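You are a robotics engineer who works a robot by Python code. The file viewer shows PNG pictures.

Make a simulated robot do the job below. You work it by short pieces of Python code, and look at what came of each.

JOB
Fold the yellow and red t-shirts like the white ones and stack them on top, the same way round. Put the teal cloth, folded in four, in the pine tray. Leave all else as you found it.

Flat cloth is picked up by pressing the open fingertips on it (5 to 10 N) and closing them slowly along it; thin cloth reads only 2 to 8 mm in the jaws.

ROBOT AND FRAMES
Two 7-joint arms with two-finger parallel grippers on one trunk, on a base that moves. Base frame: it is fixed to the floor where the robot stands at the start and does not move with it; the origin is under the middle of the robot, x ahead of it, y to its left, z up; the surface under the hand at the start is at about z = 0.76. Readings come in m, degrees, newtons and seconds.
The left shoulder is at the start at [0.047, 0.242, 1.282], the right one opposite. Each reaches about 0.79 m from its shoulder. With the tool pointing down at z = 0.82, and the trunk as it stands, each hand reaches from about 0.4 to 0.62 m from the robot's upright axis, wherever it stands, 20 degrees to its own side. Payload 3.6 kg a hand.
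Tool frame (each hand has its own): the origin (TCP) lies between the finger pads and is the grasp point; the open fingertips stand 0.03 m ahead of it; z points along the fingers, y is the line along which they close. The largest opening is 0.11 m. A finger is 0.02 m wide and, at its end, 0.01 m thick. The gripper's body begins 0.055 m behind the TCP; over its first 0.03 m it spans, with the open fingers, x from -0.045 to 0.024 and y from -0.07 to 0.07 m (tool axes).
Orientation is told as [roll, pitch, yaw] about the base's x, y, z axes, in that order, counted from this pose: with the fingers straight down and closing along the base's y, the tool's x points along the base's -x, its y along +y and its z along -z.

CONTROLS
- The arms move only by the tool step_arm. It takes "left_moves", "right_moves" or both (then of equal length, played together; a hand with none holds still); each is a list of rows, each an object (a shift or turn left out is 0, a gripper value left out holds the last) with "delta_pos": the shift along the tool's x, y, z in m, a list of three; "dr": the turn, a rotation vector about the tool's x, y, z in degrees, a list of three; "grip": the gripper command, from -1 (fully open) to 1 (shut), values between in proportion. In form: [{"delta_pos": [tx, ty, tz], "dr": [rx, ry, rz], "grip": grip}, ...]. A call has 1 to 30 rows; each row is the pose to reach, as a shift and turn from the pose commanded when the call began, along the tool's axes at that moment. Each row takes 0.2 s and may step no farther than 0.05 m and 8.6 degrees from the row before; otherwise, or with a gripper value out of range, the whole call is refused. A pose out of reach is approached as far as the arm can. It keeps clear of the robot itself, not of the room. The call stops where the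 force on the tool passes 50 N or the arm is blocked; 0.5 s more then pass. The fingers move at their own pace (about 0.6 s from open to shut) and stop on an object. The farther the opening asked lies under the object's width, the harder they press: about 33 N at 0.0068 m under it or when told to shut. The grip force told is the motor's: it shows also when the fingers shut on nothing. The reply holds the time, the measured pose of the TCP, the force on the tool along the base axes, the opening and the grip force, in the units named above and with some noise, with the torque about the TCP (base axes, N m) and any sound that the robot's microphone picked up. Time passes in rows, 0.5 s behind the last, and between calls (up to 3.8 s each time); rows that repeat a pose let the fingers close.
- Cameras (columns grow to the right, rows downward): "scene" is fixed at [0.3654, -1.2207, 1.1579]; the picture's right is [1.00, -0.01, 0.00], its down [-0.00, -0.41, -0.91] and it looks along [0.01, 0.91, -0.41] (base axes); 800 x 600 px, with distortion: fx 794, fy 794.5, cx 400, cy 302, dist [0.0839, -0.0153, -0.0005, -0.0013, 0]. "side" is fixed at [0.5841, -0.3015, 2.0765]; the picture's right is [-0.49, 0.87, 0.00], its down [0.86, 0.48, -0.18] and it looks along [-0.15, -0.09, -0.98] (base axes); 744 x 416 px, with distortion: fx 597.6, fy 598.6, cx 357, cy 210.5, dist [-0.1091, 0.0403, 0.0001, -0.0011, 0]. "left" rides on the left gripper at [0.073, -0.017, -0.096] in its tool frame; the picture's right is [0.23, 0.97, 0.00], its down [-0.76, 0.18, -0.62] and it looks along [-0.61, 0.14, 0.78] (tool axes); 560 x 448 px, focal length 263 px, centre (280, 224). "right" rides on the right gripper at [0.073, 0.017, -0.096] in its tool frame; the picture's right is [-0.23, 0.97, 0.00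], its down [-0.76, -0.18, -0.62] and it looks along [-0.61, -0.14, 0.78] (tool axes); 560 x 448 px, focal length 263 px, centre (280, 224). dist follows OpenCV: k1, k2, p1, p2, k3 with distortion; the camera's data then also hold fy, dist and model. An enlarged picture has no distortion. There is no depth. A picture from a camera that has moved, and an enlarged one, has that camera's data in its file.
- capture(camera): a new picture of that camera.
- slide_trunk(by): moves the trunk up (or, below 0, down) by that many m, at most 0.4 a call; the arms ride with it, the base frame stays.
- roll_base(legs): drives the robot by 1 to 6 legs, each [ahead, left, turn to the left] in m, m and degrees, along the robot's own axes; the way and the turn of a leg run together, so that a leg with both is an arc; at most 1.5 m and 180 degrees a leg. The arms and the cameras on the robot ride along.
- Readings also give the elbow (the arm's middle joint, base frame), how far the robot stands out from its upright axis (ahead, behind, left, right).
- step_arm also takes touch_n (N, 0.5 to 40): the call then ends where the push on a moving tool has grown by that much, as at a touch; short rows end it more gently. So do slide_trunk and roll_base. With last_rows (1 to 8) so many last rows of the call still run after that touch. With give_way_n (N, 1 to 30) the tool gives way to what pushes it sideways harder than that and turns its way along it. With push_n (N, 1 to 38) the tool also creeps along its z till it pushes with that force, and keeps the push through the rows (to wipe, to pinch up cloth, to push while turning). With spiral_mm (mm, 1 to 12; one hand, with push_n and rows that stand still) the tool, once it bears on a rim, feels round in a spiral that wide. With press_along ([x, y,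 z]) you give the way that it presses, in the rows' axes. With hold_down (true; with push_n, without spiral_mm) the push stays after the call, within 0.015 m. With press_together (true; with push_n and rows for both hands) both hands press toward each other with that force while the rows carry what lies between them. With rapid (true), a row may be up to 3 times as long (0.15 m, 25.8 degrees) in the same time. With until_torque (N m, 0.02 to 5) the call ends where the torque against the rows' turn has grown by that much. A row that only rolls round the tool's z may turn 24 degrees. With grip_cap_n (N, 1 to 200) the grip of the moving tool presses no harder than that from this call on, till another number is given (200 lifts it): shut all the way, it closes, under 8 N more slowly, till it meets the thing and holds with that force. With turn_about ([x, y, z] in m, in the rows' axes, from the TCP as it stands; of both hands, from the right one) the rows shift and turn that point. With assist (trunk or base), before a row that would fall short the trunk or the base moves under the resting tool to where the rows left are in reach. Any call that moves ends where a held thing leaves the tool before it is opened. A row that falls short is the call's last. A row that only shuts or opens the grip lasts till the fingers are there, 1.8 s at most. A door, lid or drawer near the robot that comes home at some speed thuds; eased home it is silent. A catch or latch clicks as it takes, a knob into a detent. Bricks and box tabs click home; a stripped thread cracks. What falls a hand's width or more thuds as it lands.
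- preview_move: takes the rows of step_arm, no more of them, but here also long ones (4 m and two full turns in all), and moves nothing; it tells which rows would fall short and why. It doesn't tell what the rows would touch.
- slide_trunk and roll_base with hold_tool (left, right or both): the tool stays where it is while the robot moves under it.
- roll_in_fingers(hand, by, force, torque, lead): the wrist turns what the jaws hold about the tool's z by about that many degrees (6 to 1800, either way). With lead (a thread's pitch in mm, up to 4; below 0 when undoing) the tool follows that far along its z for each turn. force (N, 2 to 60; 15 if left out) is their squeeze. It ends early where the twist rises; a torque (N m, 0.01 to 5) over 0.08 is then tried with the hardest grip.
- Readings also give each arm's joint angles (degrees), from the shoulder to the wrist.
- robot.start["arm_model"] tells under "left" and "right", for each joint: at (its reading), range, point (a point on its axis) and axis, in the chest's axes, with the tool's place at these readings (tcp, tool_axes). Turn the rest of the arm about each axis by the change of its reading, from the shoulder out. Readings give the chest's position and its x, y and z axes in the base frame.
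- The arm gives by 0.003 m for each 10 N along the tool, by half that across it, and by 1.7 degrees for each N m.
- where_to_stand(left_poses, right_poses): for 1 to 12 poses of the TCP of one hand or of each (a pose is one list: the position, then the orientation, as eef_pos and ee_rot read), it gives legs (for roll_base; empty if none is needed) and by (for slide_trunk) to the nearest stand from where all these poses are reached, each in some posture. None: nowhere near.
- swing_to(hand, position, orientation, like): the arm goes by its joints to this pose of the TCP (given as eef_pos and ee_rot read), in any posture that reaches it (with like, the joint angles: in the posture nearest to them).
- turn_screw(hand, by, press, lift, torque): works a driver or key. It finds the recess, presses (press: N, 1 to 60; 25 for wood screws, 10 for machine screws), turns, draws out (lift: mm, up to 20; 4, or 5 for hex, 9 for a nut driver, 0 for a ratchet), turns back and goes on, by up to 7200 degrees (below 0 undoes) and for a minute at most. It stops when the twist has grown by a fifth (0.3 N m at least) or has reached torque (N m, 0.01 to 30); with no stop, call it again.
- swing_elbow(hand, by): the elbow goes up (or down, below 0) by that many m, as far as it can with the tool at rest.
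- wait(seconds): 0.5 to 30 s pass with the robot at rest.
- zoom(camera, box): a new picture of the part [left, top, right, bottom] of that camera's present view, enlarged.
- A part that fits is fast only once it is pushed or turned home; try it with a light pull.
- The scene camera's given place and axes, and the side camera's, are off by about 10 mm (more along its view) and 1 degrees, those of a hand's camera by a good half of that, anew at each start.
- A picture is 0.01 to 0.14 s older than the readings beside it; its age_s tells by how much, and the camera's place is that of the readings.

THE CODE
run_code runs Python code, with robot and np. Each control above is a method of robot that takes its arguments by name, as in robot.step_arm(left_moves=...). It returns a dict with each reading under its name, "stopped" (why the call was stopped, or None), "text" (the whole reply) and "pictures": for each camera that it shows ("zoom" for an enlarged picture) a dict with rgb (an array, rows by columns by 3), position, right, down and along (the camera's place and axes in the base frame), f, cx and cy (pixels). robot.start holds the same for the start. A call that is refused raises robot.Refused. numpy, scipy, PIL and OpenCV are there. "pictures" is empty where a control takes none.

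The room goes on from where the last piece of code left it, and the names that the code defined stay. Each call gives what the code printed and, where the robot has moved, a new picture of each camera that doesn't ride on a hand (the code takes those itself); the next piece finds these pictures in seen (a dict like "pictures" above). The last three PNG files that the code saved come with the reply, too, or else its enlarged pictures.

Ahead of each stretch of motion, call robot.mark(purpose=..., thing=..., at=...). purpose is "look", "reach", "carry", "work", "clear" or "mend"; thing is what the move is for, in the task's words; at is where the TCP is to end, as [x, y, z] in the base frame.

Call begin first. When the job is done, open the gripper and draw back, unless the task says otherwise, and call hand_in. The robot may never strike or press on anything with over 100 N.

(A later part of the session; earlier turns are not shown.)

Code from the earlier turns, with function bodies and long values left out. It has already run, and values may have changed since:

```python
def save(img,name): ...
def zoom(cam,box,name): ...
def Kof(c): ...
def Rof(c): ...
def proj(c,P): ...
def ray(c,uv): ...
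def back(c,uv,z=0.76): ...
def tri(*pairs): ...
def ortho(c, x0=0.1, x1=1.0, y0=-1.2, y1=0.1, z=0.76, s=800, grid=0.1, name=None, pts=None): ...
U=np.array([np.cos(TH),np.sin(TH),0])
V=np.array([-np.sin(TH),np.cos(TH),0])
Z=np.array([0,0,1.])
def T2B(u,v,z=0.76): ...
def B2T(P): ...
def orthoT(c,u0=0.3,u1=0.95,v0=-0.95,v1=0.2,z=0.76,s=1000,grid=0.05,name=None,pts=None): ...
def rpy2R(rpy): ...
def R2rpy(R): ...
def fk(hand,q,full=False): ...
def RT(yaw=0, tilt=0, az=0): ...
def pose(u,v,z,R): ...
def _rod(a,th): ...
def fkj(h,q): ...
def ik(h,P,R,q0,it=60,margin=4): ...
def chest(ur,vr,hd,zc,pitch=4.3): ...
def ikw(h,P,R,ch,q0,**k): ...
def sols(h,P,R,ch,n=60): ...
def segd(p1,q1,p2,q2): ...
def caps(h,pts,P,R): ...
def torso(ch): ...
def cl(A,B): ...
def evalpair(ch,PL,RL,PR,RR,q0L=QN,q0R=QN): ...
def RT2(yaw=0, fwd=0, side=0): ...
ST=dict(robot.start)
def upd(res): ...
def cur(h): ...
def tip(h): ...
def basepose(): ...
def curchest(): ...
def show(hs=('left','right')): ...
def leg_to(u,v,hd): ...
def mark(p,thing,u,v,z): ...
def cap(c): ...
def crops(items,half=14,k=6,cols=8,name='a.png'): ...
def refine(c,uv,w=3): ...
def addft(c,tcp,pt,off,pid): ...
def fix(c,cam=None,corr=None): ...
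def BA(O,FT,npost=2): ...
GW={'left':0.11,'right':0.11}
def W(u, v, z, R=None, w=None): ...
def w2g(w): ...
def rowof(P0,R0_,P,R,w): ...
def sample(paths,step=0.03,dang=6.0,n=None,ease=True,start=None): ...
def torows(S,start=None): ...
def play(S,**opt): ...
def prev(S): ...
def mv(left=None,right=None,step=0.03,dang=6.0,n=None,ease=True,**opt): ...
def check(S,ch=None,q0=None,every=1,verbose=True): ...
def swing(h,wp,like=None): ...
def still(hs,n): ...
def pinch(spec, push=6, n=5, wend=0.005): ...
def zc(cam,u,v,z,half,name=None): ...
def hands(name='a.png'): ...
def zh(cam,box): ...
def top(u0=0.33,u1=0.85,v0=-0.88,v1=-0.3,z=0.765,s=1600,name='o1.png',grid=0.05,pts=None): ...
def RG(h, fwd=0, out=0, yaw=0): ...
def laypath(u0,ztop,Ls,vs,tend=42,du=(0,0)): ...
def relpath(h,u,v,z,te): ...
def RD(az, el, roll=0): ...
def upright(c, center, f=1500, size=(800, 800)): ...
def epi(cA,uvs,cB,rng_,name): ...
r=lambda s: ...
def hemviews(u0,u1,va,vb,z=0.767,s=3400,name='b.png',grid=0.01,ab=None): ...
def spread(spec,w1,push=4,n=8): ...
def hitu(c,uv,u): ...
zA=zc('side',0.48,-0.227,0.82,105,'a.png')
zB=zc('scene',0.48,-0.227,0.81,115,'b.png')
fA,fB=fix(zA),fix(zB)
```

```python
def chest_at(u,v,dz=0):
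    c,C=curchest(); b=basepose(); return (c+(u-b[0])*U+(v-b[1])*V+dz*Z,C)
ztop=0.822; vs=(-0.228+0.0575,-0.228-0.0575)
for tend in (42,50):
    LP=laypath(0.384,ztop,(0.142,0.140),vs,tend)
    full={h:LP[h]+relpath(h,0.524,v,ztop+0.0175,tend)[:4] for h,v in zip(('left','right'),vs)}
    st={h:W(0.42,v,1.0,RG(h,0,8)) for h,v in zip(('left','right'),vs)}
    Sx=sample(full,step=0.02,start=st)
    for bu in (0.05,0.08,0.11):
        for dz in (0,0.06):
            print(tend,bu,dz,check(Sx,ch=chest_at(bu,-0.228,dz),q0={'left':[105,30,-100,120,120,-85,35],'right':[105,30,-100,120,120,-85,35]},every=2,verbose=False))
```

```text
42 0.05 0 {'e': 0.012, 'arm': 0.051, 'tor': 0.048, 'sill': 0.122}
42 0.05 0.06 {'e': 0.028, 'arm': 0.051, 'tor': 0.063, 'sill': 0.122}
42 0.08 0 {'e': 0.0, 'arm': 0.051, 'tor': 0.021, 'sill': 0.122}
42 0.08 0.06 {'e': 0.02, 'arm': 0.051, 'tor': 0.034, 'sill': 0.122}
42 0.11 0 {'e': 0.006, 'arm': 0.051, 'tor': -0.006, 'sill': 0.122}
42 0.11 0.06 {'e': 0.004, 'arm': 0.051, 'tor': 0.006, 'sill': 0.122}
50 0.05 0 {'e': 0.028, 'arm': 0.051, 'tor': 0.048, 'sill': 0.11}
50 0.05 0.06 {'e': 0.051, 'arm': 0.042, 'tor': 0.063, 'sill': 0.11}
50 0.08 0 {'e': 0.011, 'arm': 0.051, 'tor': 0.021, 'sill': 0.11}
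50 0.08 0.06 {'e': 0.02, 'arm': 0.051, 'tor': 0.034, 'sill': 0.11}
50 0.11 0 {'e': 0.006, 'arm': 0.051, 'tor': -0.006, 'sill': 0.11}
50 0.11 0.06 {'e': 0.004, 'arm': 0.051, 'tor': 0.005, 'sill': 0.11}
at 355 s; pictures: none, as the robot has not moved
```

```python
pts=[(0.346,0.80,70),(0.34,0.86,46),(0.32,0.925,22),(0.27,0.975,5),(0.20,1.0,-6)]
L=[W(u,-0.521,z,RG('left',f,8)) for u,z,f in pts]; R_=[W(u,-0.636,z,RG('right',f,8)) for u,z,f in pts]
S=sample({'left':L,'right':R_},step=0.022,dang=6)
print(len(S['left']),prev(S)); print(check(S,every=3))
```

```text
21 every row is in reach
0 eL 0.000 eR 0.000 arm 0.051 tor 0.095 sill 0.490 [  60.   21. -118.   97.   -6. -104.   62.] [  48.   25. -101.   97.  -21.  -91.   48.]
3 eL 0.000 eR 0.000 arm 0.051 tor 0.079 sill 0.487 [  66.   25. -114.  109.    7. -101.   54.] [ 51.  29. -96. 110.  -5. -91.  36.]
6 eL 0.000 eR 0.000 arm 0.051 tor 0.088 sill 0.486 [  74.   29. -104.  121.   34.  -99.   43.] [ 56.  31. -85. 121.  27. -98.  25.]
9 eL 0.000 eR 0.000 arm 0.051 tor 0.102 sill 0.493 [ 84.  30. -95. 123.  65. -98.  35.] [  62.   29.  -73.  123.   64. -111.   24.]
12 eL 0.000 eR 0.000 arm 0.051 tor 0.121 sill 0.511 [ 93.  30. -89. 119.  96. -99.  29.] [  73.   27.  -67.  119.   99. -123.   31.]
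15 eL 0.000 eR 0.000 arm 0.051 tor 0.111 sill 0.544 [ 101.   30.  -87.  118.  122. -102.   30.] [  84.   28.  -68.  119.  126. -125.   40.]
18 eL 0.000 eR 0.000 arm 0.051 tor 0.070 sill 0.582 [ 105.   30.  -87.  122.  133. -102.   34.] [  89.   28.  -70.  122.  137. -123.   46.]
20 eL 0.000 eR 0.000 arm 0.051 tor 0.062 sill 0.590 [ 105.   31.  -87.  123.  134. -101.   35.] [  89.   28.  -70.  123.  139. -123.   47.]
{'e': 0.0, 'arm': 0.051, 'tor': 0.062, 'sill': 0.486}
at 355 s; pictures: scene, side
```

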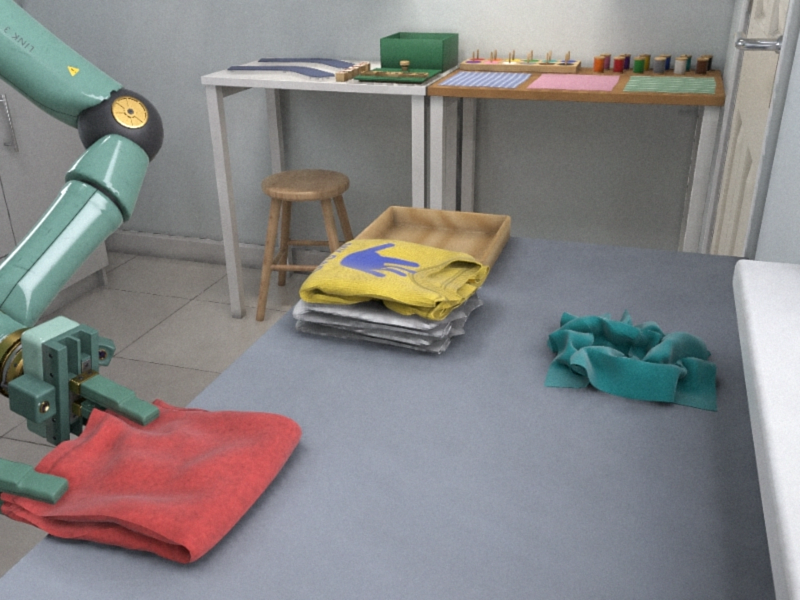

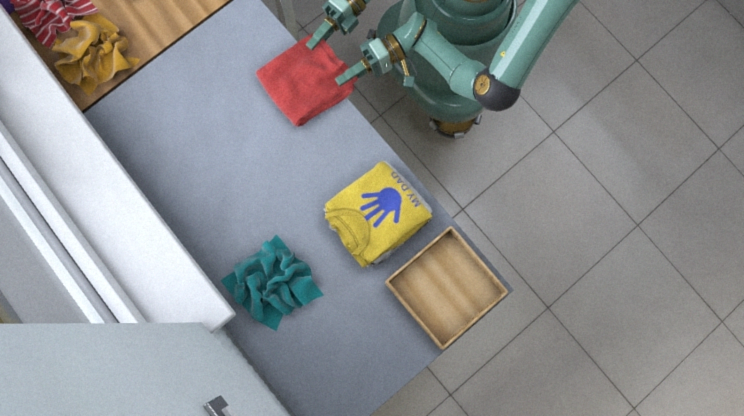

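```python
mark('carry','red t-shirt',0.53,-0.285,0.865)
play(S); show(['left','right'])
a,b=hands('b.png')
if min(ST['left_width'],ST['right_width'])>0.004:
    upd(robot.roll_base(legs=[leg_to(0.08,-0.222,0)])); show(['left','right'])
    a,b=hands('a.png')
    zc('scene',0.43,-0.23,0.88,170,'o1.png')
```

```text
t 360.1 stopped None base [-0.152 -0.572 -0.2  ] chest z 1.1735
  left tip [ 0.2  -0.52  1.  ] rot [-6.4, -8.1, -109.3] F [-0.5, -0.6, -0.1] w 0.0068 gf 20.4 q [107.  31. -89. 123. 134. -98.  33.]
  right tip [ 0.201 -0.636  1.001] rot [6.2, -7.7, 68.9] F [0.6, 0.8, -0.1] w 0.0077 gf 27.1 q [  92.   29.  -73.  123.  138. -119.   45.]
t 363.8 stopped None base [ 0.078 -0.228 -0.2  ] chest z 1.1735
  left tip [ 0.432 -0.171  1.   ] rot [-6.4, -8.1, -109.1] F [-0.5, -0.7, -0.4] w 0.0068 gf 20.5 q [107.  31. -89. 123. 134. -98.  33.]
  right tip [ 0.433 -0.288  1.   ] rot [6.2, -7.7, 69.1] F [0.6, 0.6, 0.0] w 0.0077 gf 27.5 q [  92.   29.  -73.  123.  138. -119.   45.]
at 365 s; pictures: scene, side, b.png, a.png, o1.png
```

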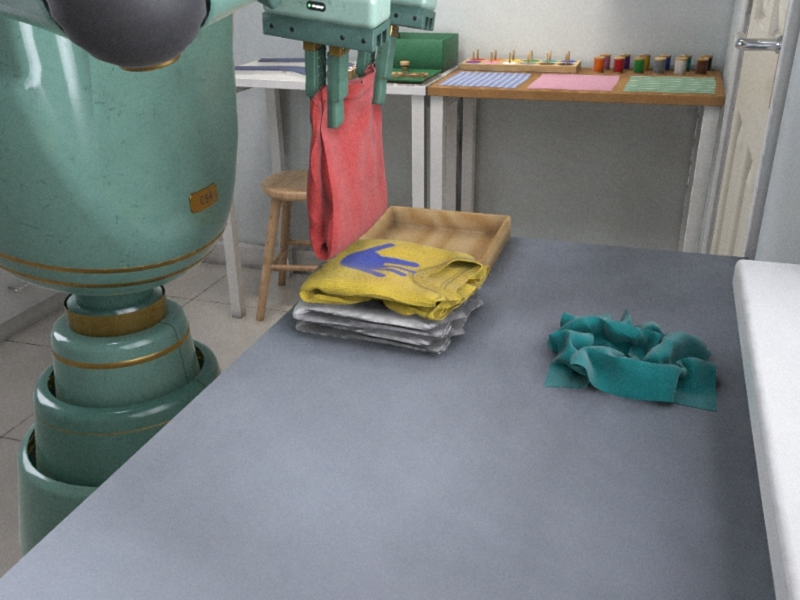

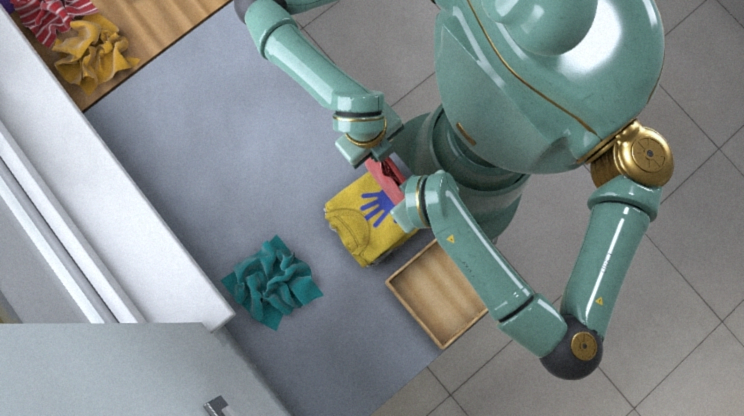

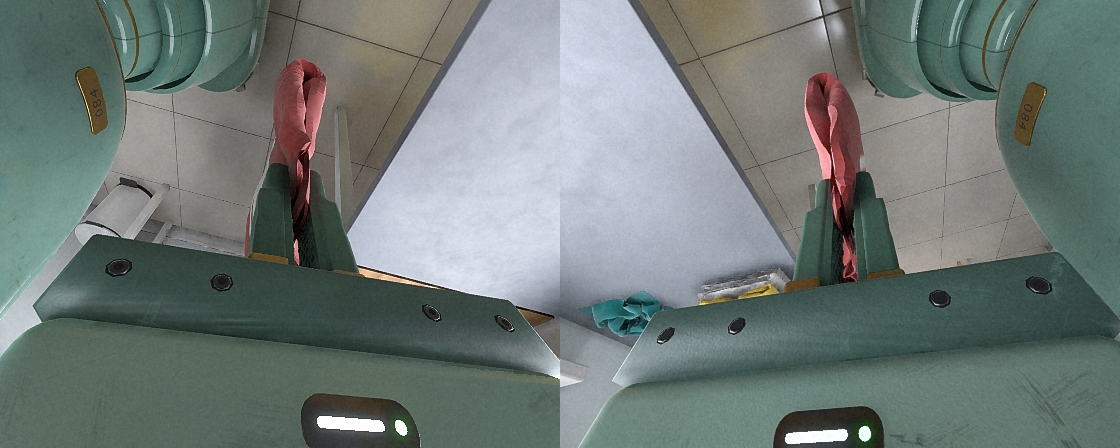

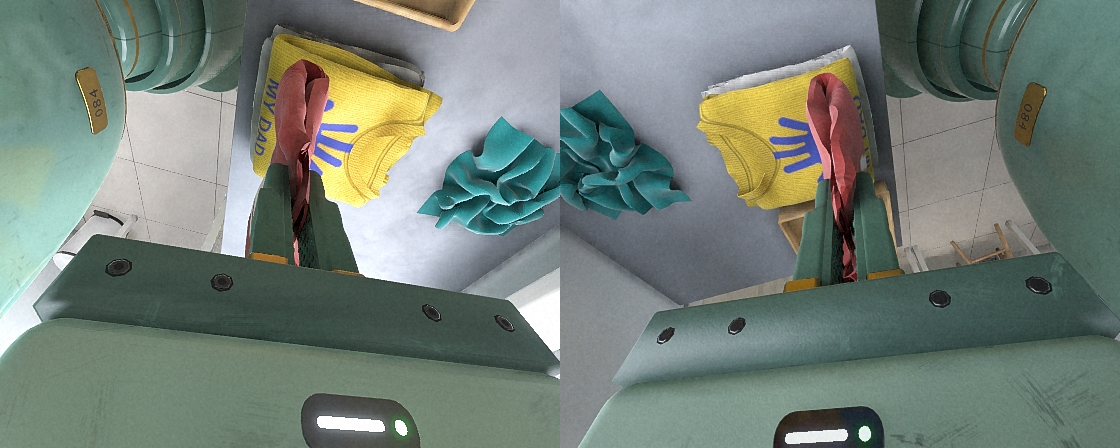

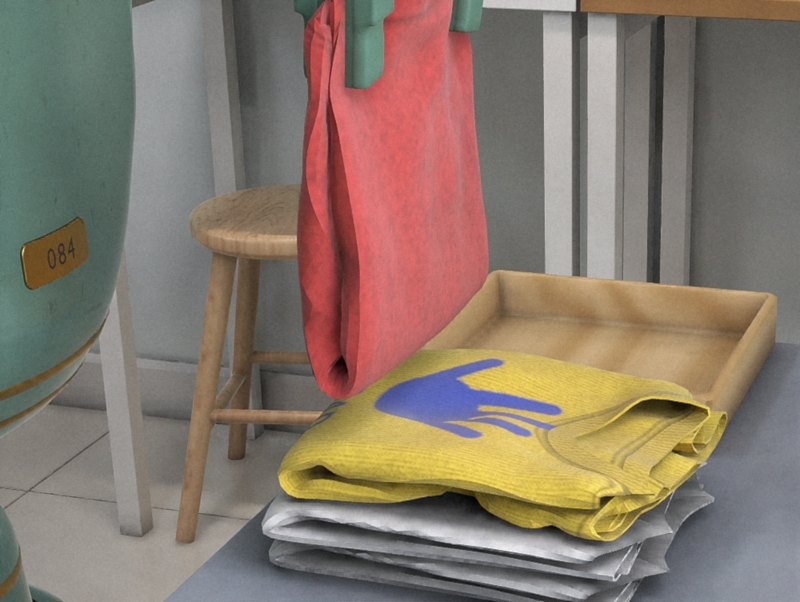

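```python
fa,fb=fix(a),fix(b)
hemviews(0.36,0.60,(-0.33,-0.12),(-0.33,-0.12),z=0.826,s=2600,grid=0.02,ab=(a,b),name='b.png')
zB=zc('scene',0.43,-0.23,0.88,170)
P,e=tri((fix(zB),(335,398)),(fb,(264,76))); print('bottom right',np.round(B2T(P),3),e)
def lay2(u0,ztop,Ls,vs,tend):
    out={}
    for h,L,v in zip(('left','right'),Ls,vs):
        p=[W(u0+0.026,v,ztop+L+0.018,RG(h,-7,8)),W(u0+0.012,v,ztop+L+0.001,RG(h,-8,8))]
        for a_ in (17,35,55,72,86):
            Rr=L-0.004-0.004*np.sin(np.radians(2*a_)); zc_=ztop+0.004+0.004*a_/86
            p.append(W(u0+0.003+Rr*np.sin(np.radians(a_)),v,zc_+Rr*np.cos(np.radians(a_)),RG(h,-min(tend,6+a_*(tend-6)/75),8)))
        out[h]=p
    return out
vs=(-0.1695,-0.2855)
for tend in (44,48):
    LP=lay2(0.384,ztop,(0.142,0.140),vs,tend)
    full={h:LP[h]+relpath(h,0.524,v,ztop+0.0175,tend)[:4] for h,v in zip(('left','right'),vs)}
    Sx=sample(full,step=0.02); print(tend,prev(Sx)); print(check(Sx,every=2,verbose=False))
```

```text
bottom right [ 0.427 -0.307  0.857] [array([-3.9,  0.6]), array([-1.4,  1.5])]
44 every row is in reach
{'e': 0.0, 'arm': 0.052, 'tor': 0.042, 'sill': 0.119}
48 left hand would fall short: row 20 (row 20: the arm is stretched; short by 0.01 m and 2.0 degrees; another posture of the arm reaches the last pose; with assist the robot looks for a place from which the rows are in reach)
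right hand would fall short: row 20 (row 20: the arm is stretched; short by 0.017 m and 3.0 degrees; another posture of the arm reaches the last pose; with assist the robot looks for a place from which the rows are in reach)
{'e': 0.003, 'arm': 0.052, 'tor': 0.042, 'sill': 0.115}
at 371 s; pictures: scene, side, b.png
```

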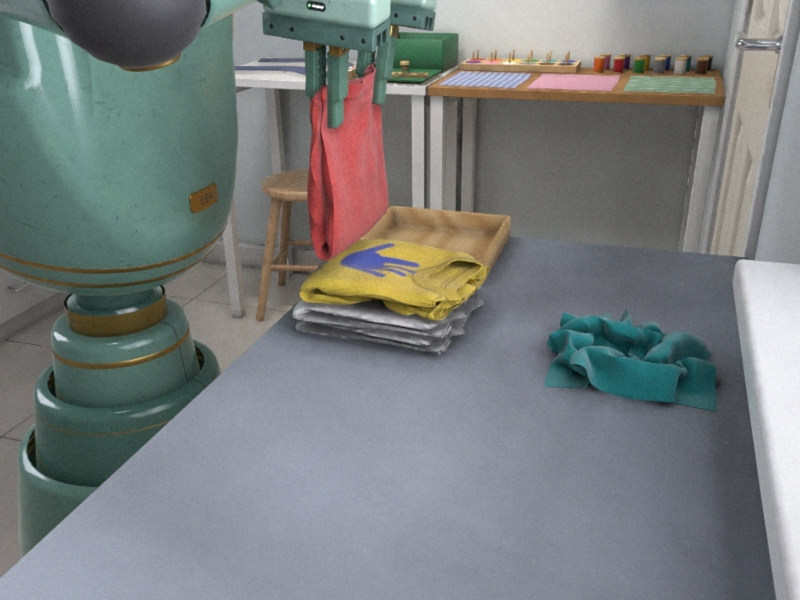

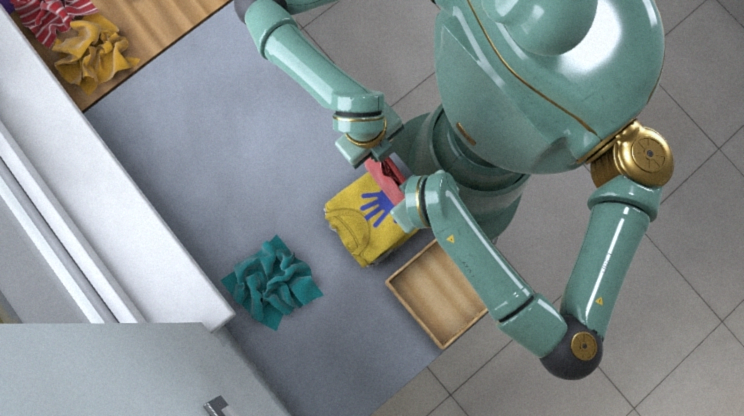

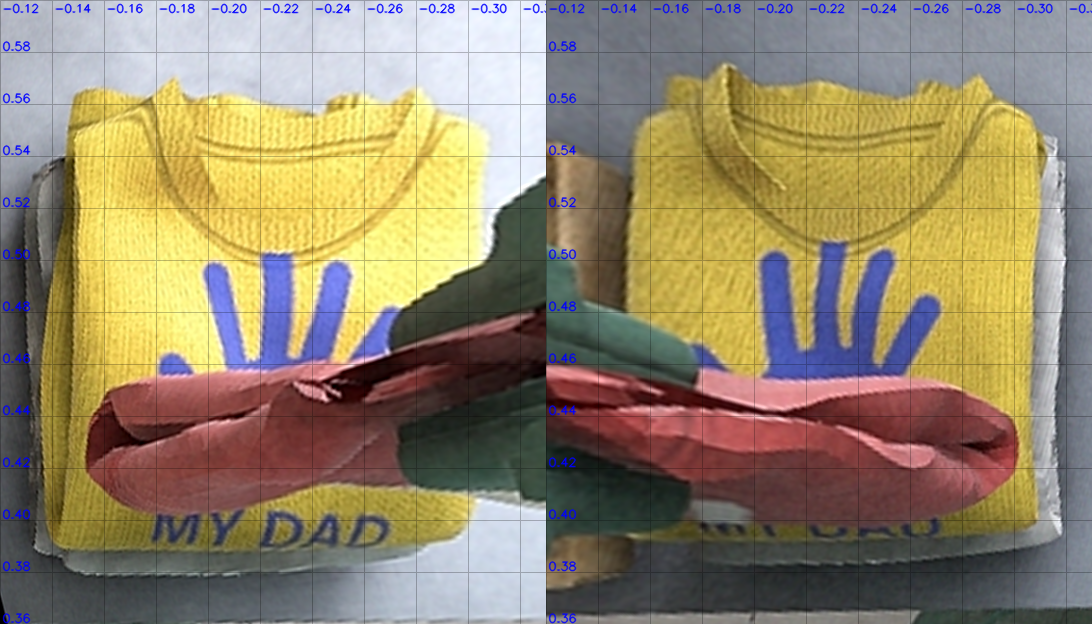

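```python
LP=lay2(0.384,ztop,(0.142,0.141),vs,44)
S=sample({h:LP[h][:5] for h in LP},step=0.016)
print(len(S['left']))
play(S); show(['left','right'])
a,b=hands('a.png')
zc('scene',0.47,-0.23,0.86,150,'b.png')
```

```text
15
t 378.4 stopped None base [ 0.078 -0.228 -0.2  ] chest z 1.1738
  left tip [ 0.497 -0.17   0.905] rot [-34.0, -6.6, -105.7] F [-0.3, -0.1, 0.1] w 0.0068 gf 20.7 q [  92.   21.  -95.   82.  154. -111.    8.]
  right tip [ 0.496 -0.285  0.905] rot [34.0, -6.5, 65.4] F [0.6, 0.3, 0.1] w 0.0077 gf 27.5 q [  81.   20.  -78.   82.  151. -127.   21.]
at 378 s; pictures: scene, side, a.png, b.png
```

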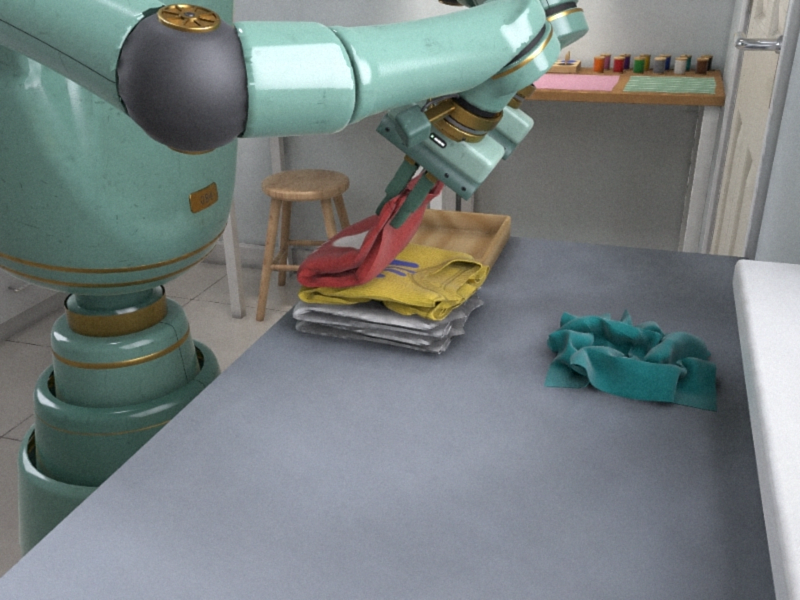

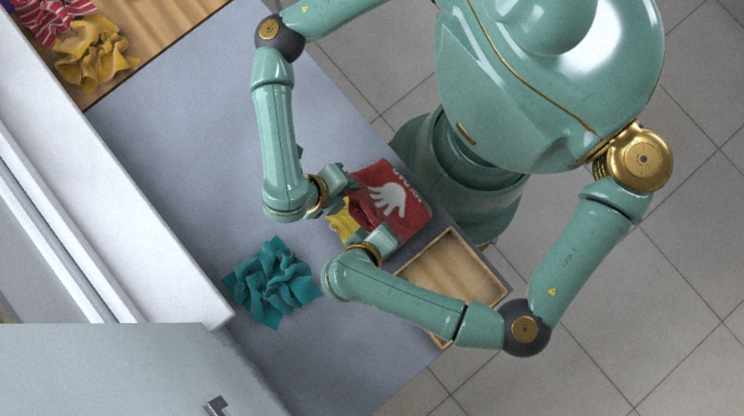

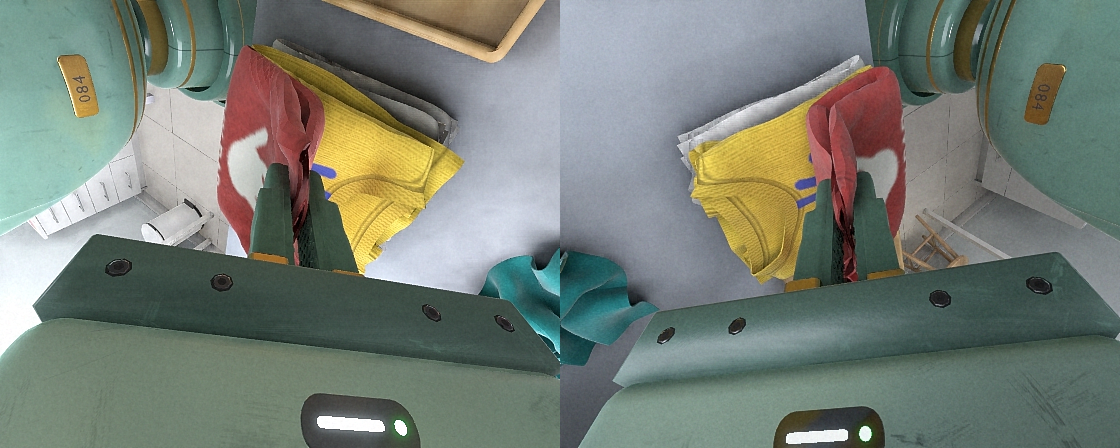

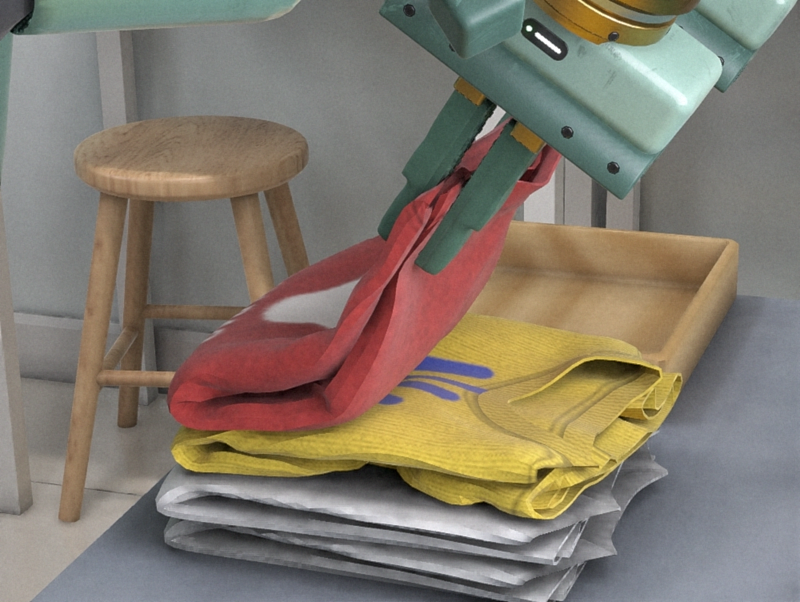

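```python
S=sample({h:LP[h][5:] for h in LP},step=0.014)
print(prev(S))
play(S); show(['left','right'])
a,b=hands('a.png')
zc('scene',0.47,-0.23,0.84,130,'b.png')
top(0.34,0.62,-0.36,-0.10,z=0.84,s=3000,name='o1.png',grid=0.02)
```

```text
every row is in reach
t 380.5 stopped None base [ 0.078 -0.228 -0.2  ] chest z 1.1736
  left tip [ 0.525 -0.169  0.84 ] rot [-44.3, -5.9, -104.8] F [0.0, -0.5, 0.5] w 0.0068 gf 20.6 q [  80.    9.  -90.   51.  160. -129.    3.]
  right tip [ 0.523 -0.286  0.84 ] rot [44.2, -5.8, 64.1] F [0.6, -0.2, 0.8] w 0.0077 gf 26.6 q [  77.    9.  -81.   52.  156. -136.    9.]
at 381 s; pictures: scene, side, a.png, b.png, o1.png
```

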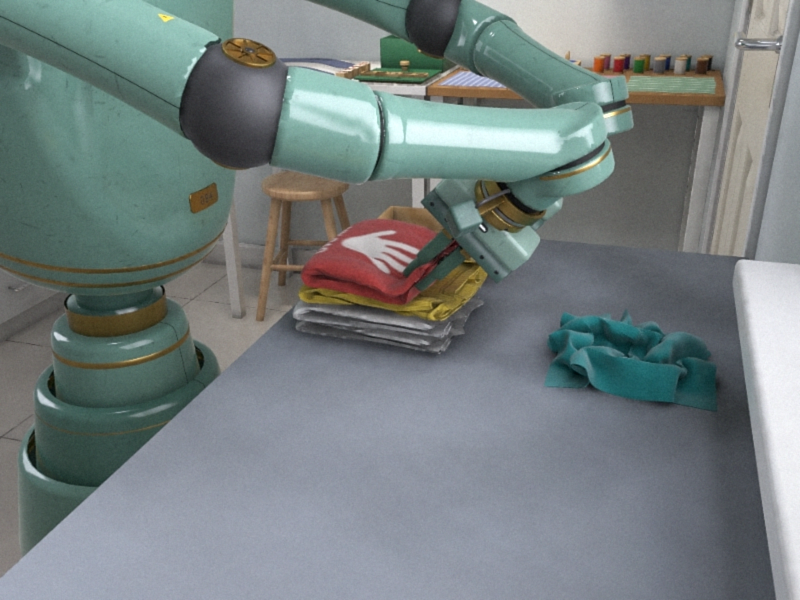

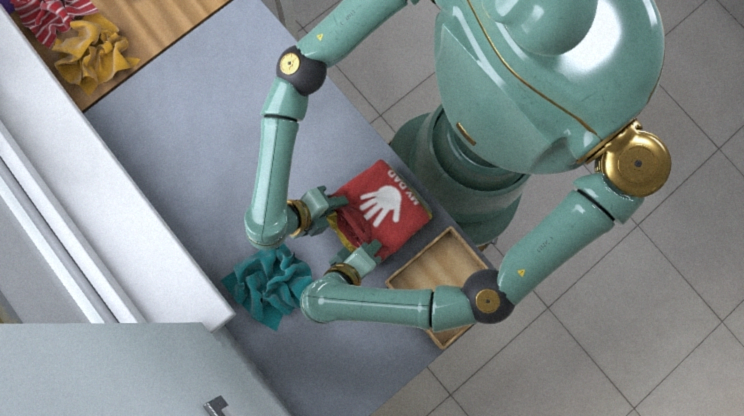

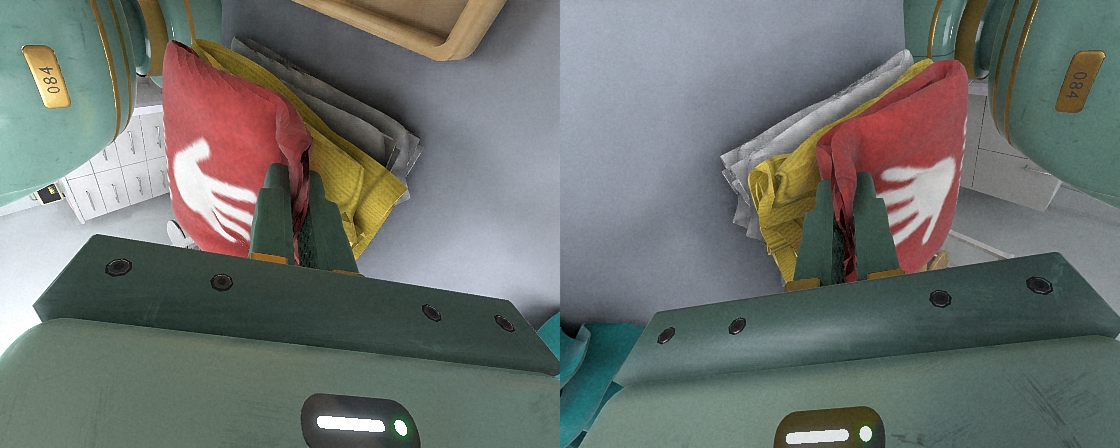

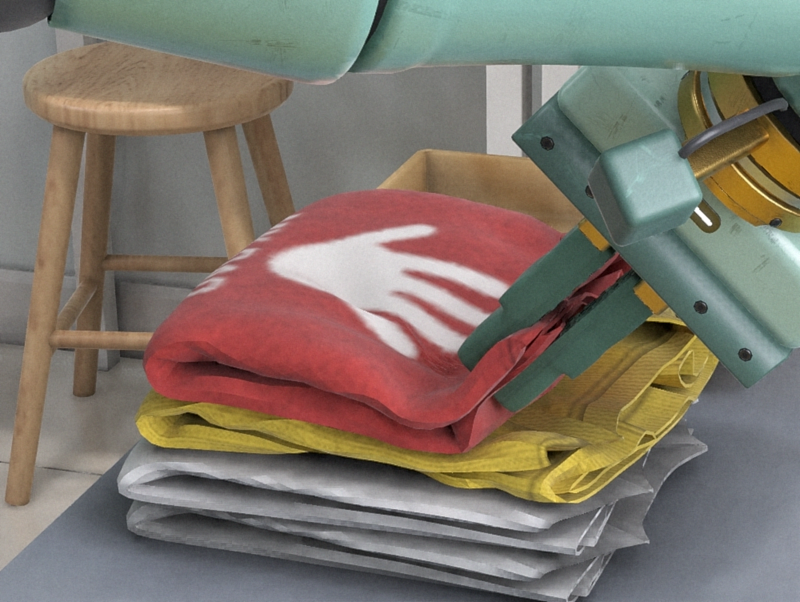

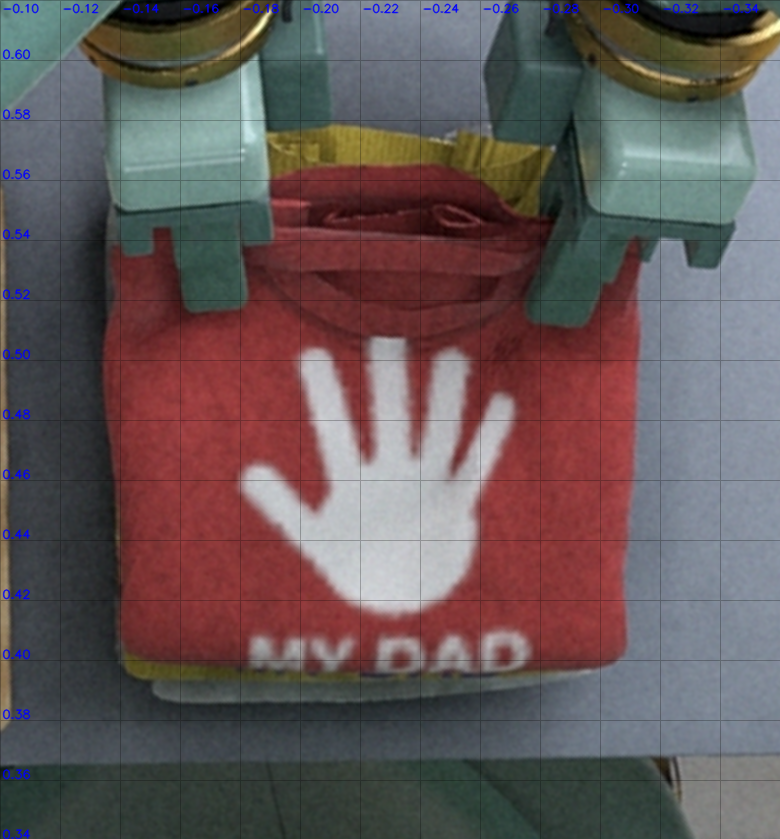

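```python
RP={h:relpath(h,tip(h)[0],tip(h)[1],0.84,44) for h in ('left','right')}
S=sample({h:RP[h][:4] for h in RP},step=0.014)
print(len(S['left']),prev(S)); print(check(S,every=2,verbose=False))
```

```text
13 every row is in reach
{'e': 0.0, 'arm': 0.053, 'tor': 0.152, 'sill': 0.12}
at 381 s; pictures: scene, side
```

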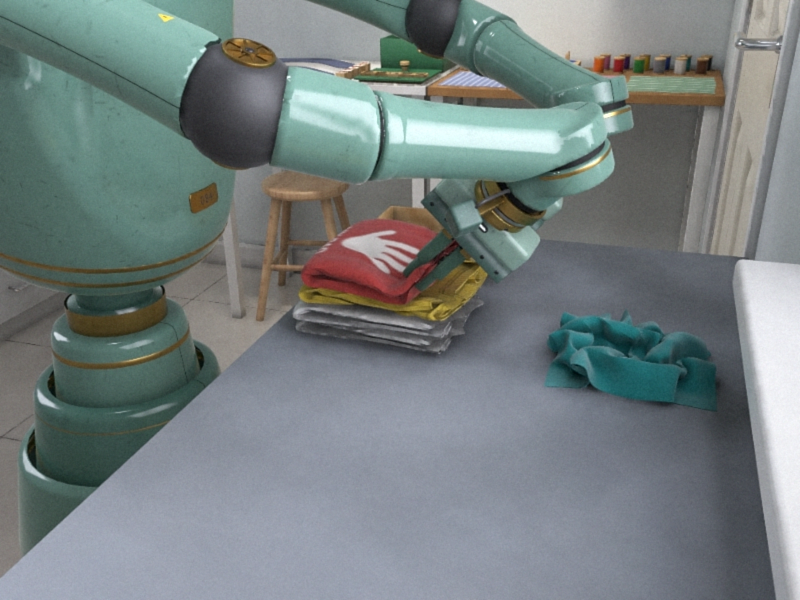

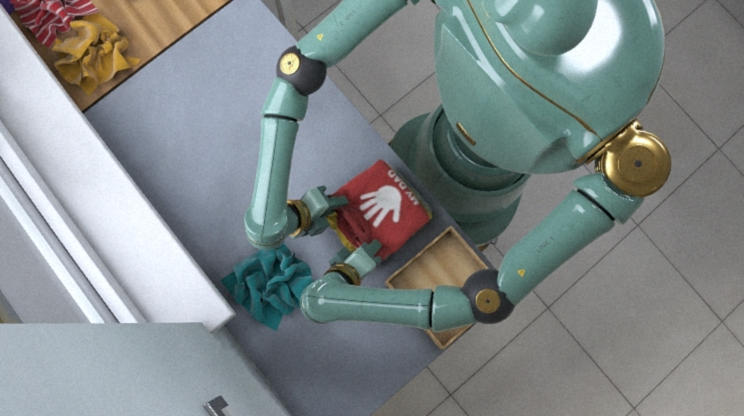

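```python
mark('clear','red t-shirt',0.62,-0.30,0.927)
S0_=sample({h:RP[h][:1] for h in RP},n=3)
st={h:RP[h][0] for h in RP}
gw=dict(GW); GW.update(left=0.028,right=0.028)
S1=sample({h:RP[h][1:4] for h in RP},step=0.014,start=st); GW.update(gw)
S={h:S0_[h]+S1[h] for h in RP}
play(S); show(['left','right'])
a,b=hands('a.png')
zc('scene',0.47,-0.23,0.83,130,'b.png')
top(0.34,0.62,-0.36,-0.10,z=0.84,s=3000,name='o1.png',grid=0.02)
```

```text
t 384.4 stopped None base [ 0.078 -0.228 -0.2  ] chest z 1.1738
  left tip [ 0.61  -0.159  0.9  ] rot [-25.4, -7.4, -106.9] F [0.3, -0.1, 0.3] w 0.0278 gf 0.2 q [  87.   10.  -79.   51.  144. -128.    0.]
  right tip [ 0.608 -0.295  0.899] rot [25.5, -7.1, 66.4] F [0.5, 0.3, 0.2] w 0.0277 gf 0.1 q [  86.    9.  -77.   51.  143. -130.    2.]
at 384 s; pictures: scene, side, a.png, b.png, o1.png
```

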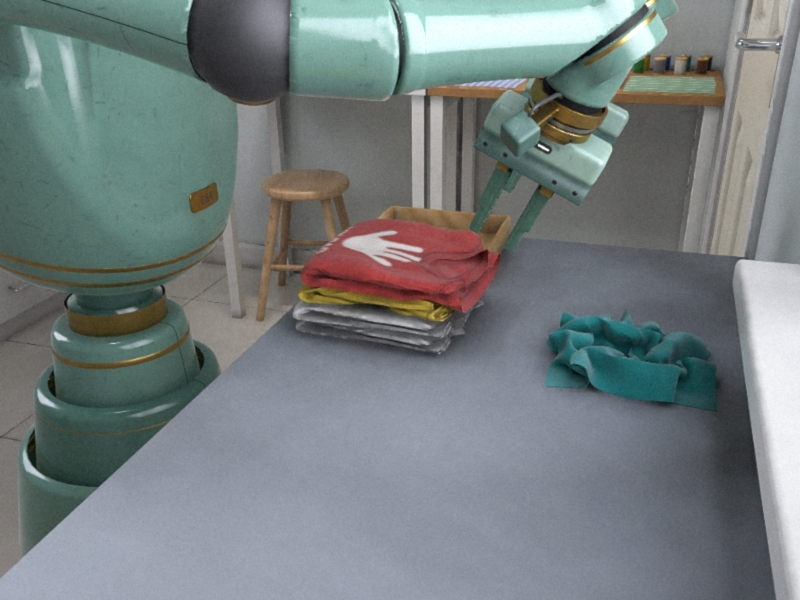

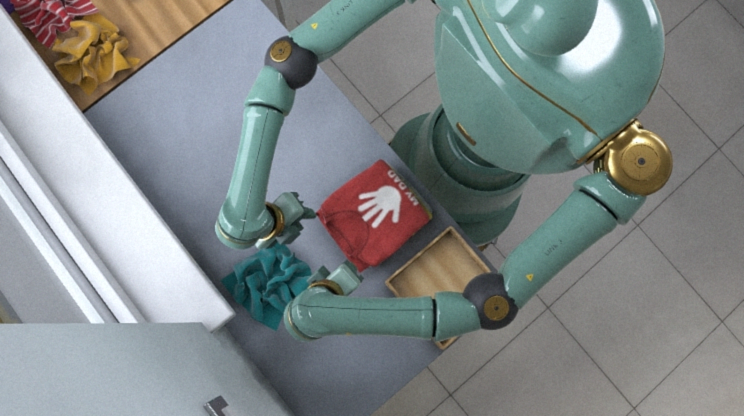

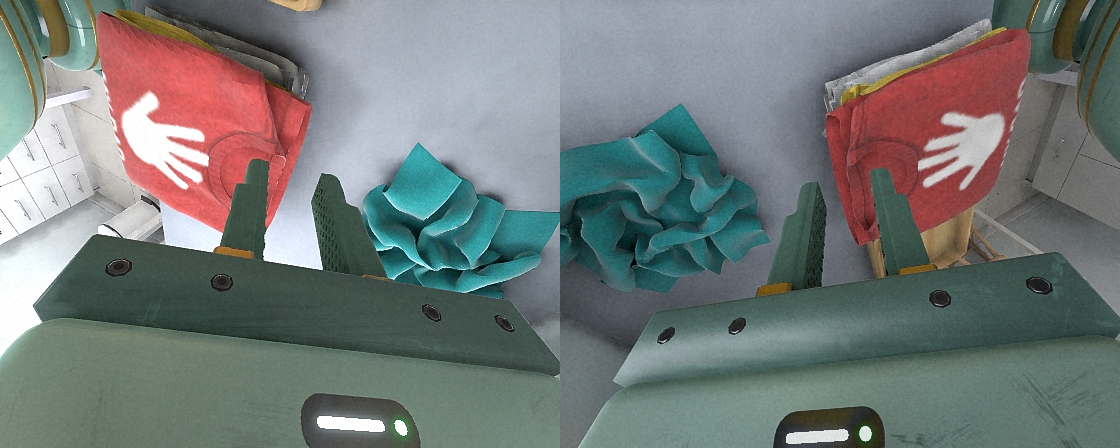

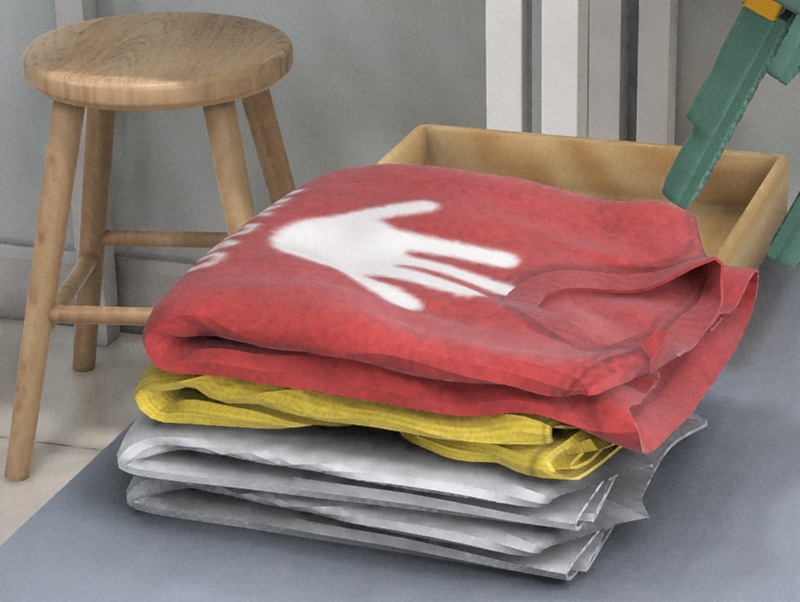

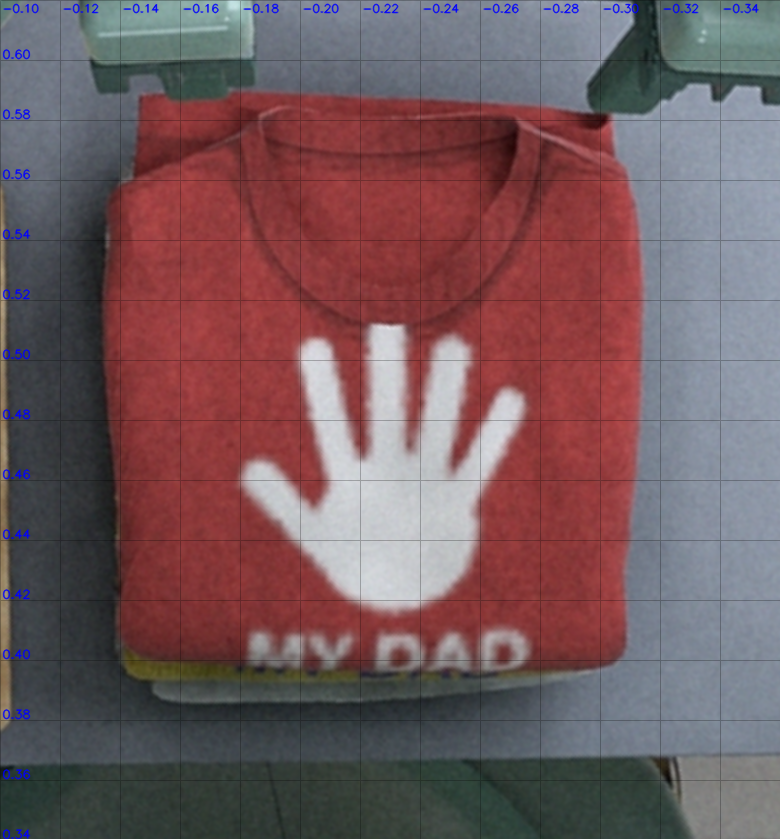

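```python
zl=zh('left',[340,120,560,296]); zr=zh('right',[0,90,240,282])
save(np.hstack([zl['rgb'],zr['rgb']]),'a.png')
zS=zc('scene',0.755,-0.25,0.775,105,'b.png')
zT=zc('side',0.755,-0.25,0.77,95)
ia=orthoT(fix(zT),0.65,0.85,-0.36,-0.14,z=0.764,s=3800,grid=0.02,name='o1.png')
```

```text
at 384 s; pictures: a.png, b.png, o1.png
```

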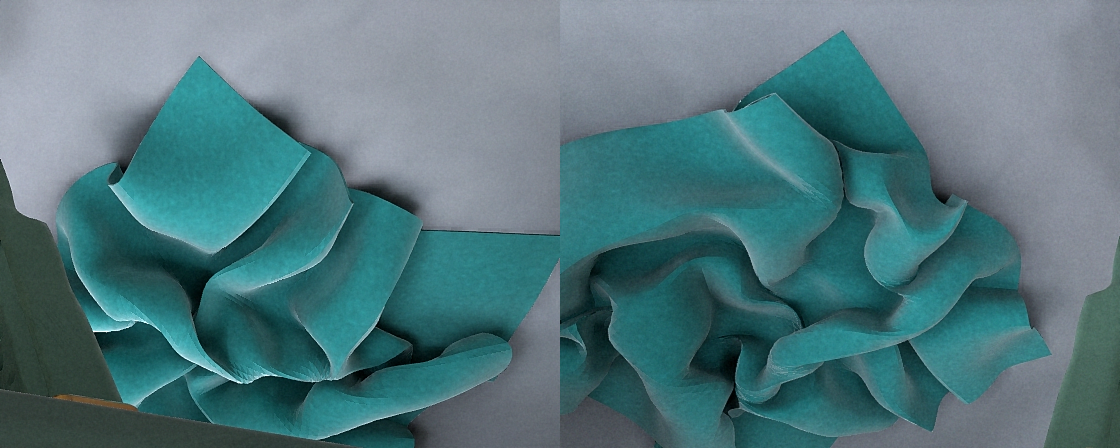

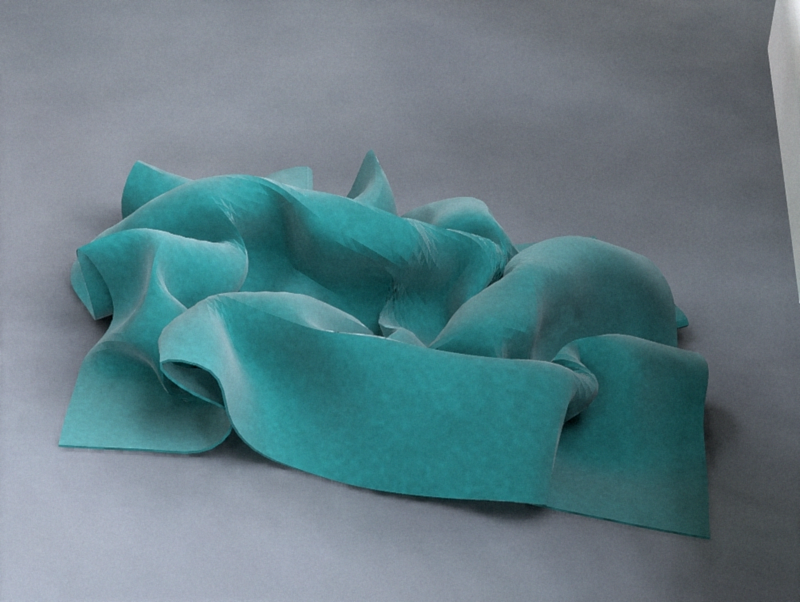

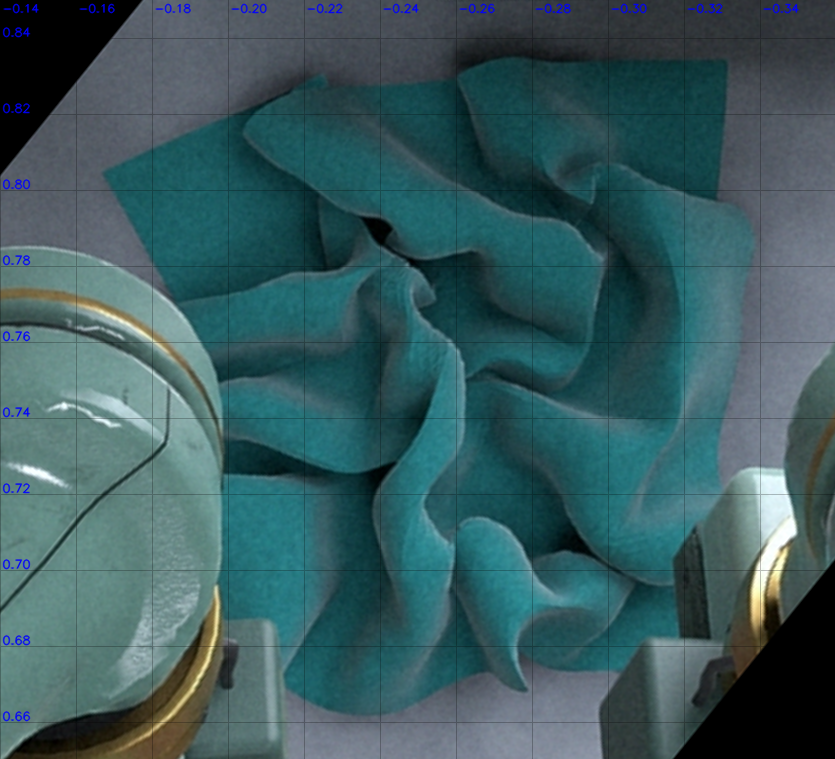

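```python
ia=orthoT(fix(zl),0.65,0.76,-0.25,-0.14,z=0.764,s=5000,grid=0.01); ib=orthoT(fix(zr),0.65,0.76,-0.36,-0.25,z=0.764,s=5000,grid=0.01)
save(np.hstack([ia[:549],ib[:549]]),'a.png')
fl,fr,fS,fT=fix(zl),fix(zr),fix(zS),fix(zT)
print('NL',np.round(B2T(back(fl,(199,56),0.764)),3),'NR',np.round(B2T(back(fr,(283,31),0.764)),3), np.round(B2T(back(fS,(60,445),0.764)),3))
for nm,prs in dict(loopR=[(fr,(216,94)),(fS,(160,362))],peakL=[(fl,(310,152)),(fS,(372,151))],peakL2=[(fl,(110,184)),(fS,(137,161))]).items():
    P,e=tri(*prs); print(nm,np.round(B2T(P),3),e)
```

```text
NL [ 0.673 -0.16   0.764] NR [ 0.673 -0.336  0.764] [ 0.676 -0.338  0.764]
loopR [ 0.698 -0.333  0.789] [array([-3.5,  3.2]), array([-5.3,  1.1])]
peakL [ 0.729 -0.168  0.778] [array([35.4, 14.4]), array([-37. ,   5.8])]
peakL2 [ 0.673 -0.206  0.786] [array([7.4, 2.7]), array([-9.5, -0.4])]
at 384 s; pictures: a.png
```

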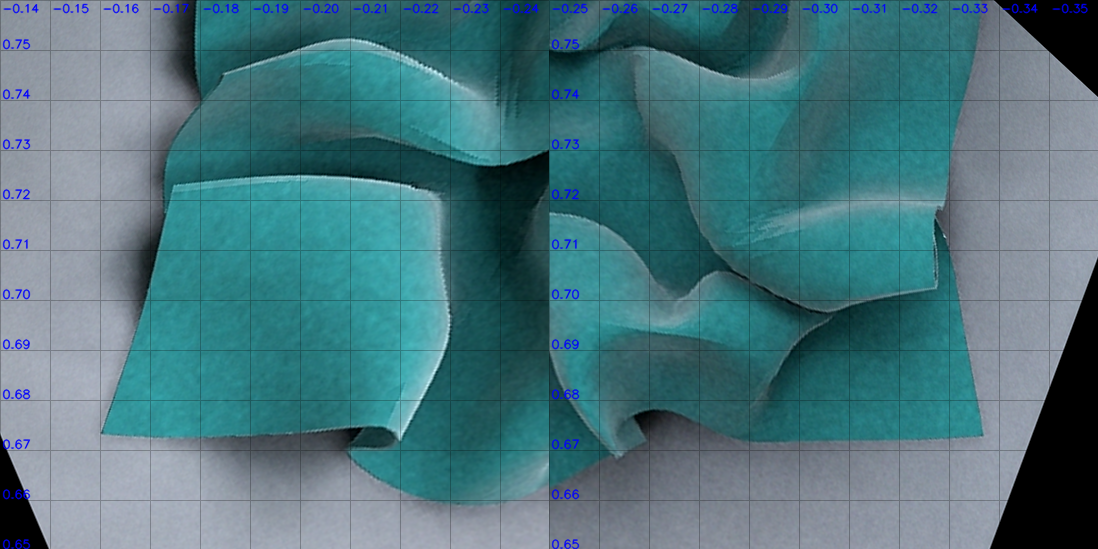

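```python
L=[W(0.665,-0.168,0.865,RG('left',-10,8),0.008),W(0.682,-0.175,0.80,RG('left',0,8),0.0)]
R_=[W(0.663,-0.312,0.865,RG('right',-10,8),0.008),W(0.682,-0.321,0.80,RG('right',0,8),0.0)]
S=sample({'left':L,'right':R_},step=0.025)
Sx=sample({'left':L+[W(0.70,-0.175,0.76,RG('left',0,8))],'right':R_+[W(0.70,-0.321,0.76,RG('right',0,8))]},step=0.025)
print(prev(Sx)); print(check(Sx,every=2,verbose=False))
```

```text
every row is in reach
{'e': 0.0, 'arm': 0.073, 'tor': 0.147, 'sill': 0.055}
at 384 s; pictures: scene, side
```

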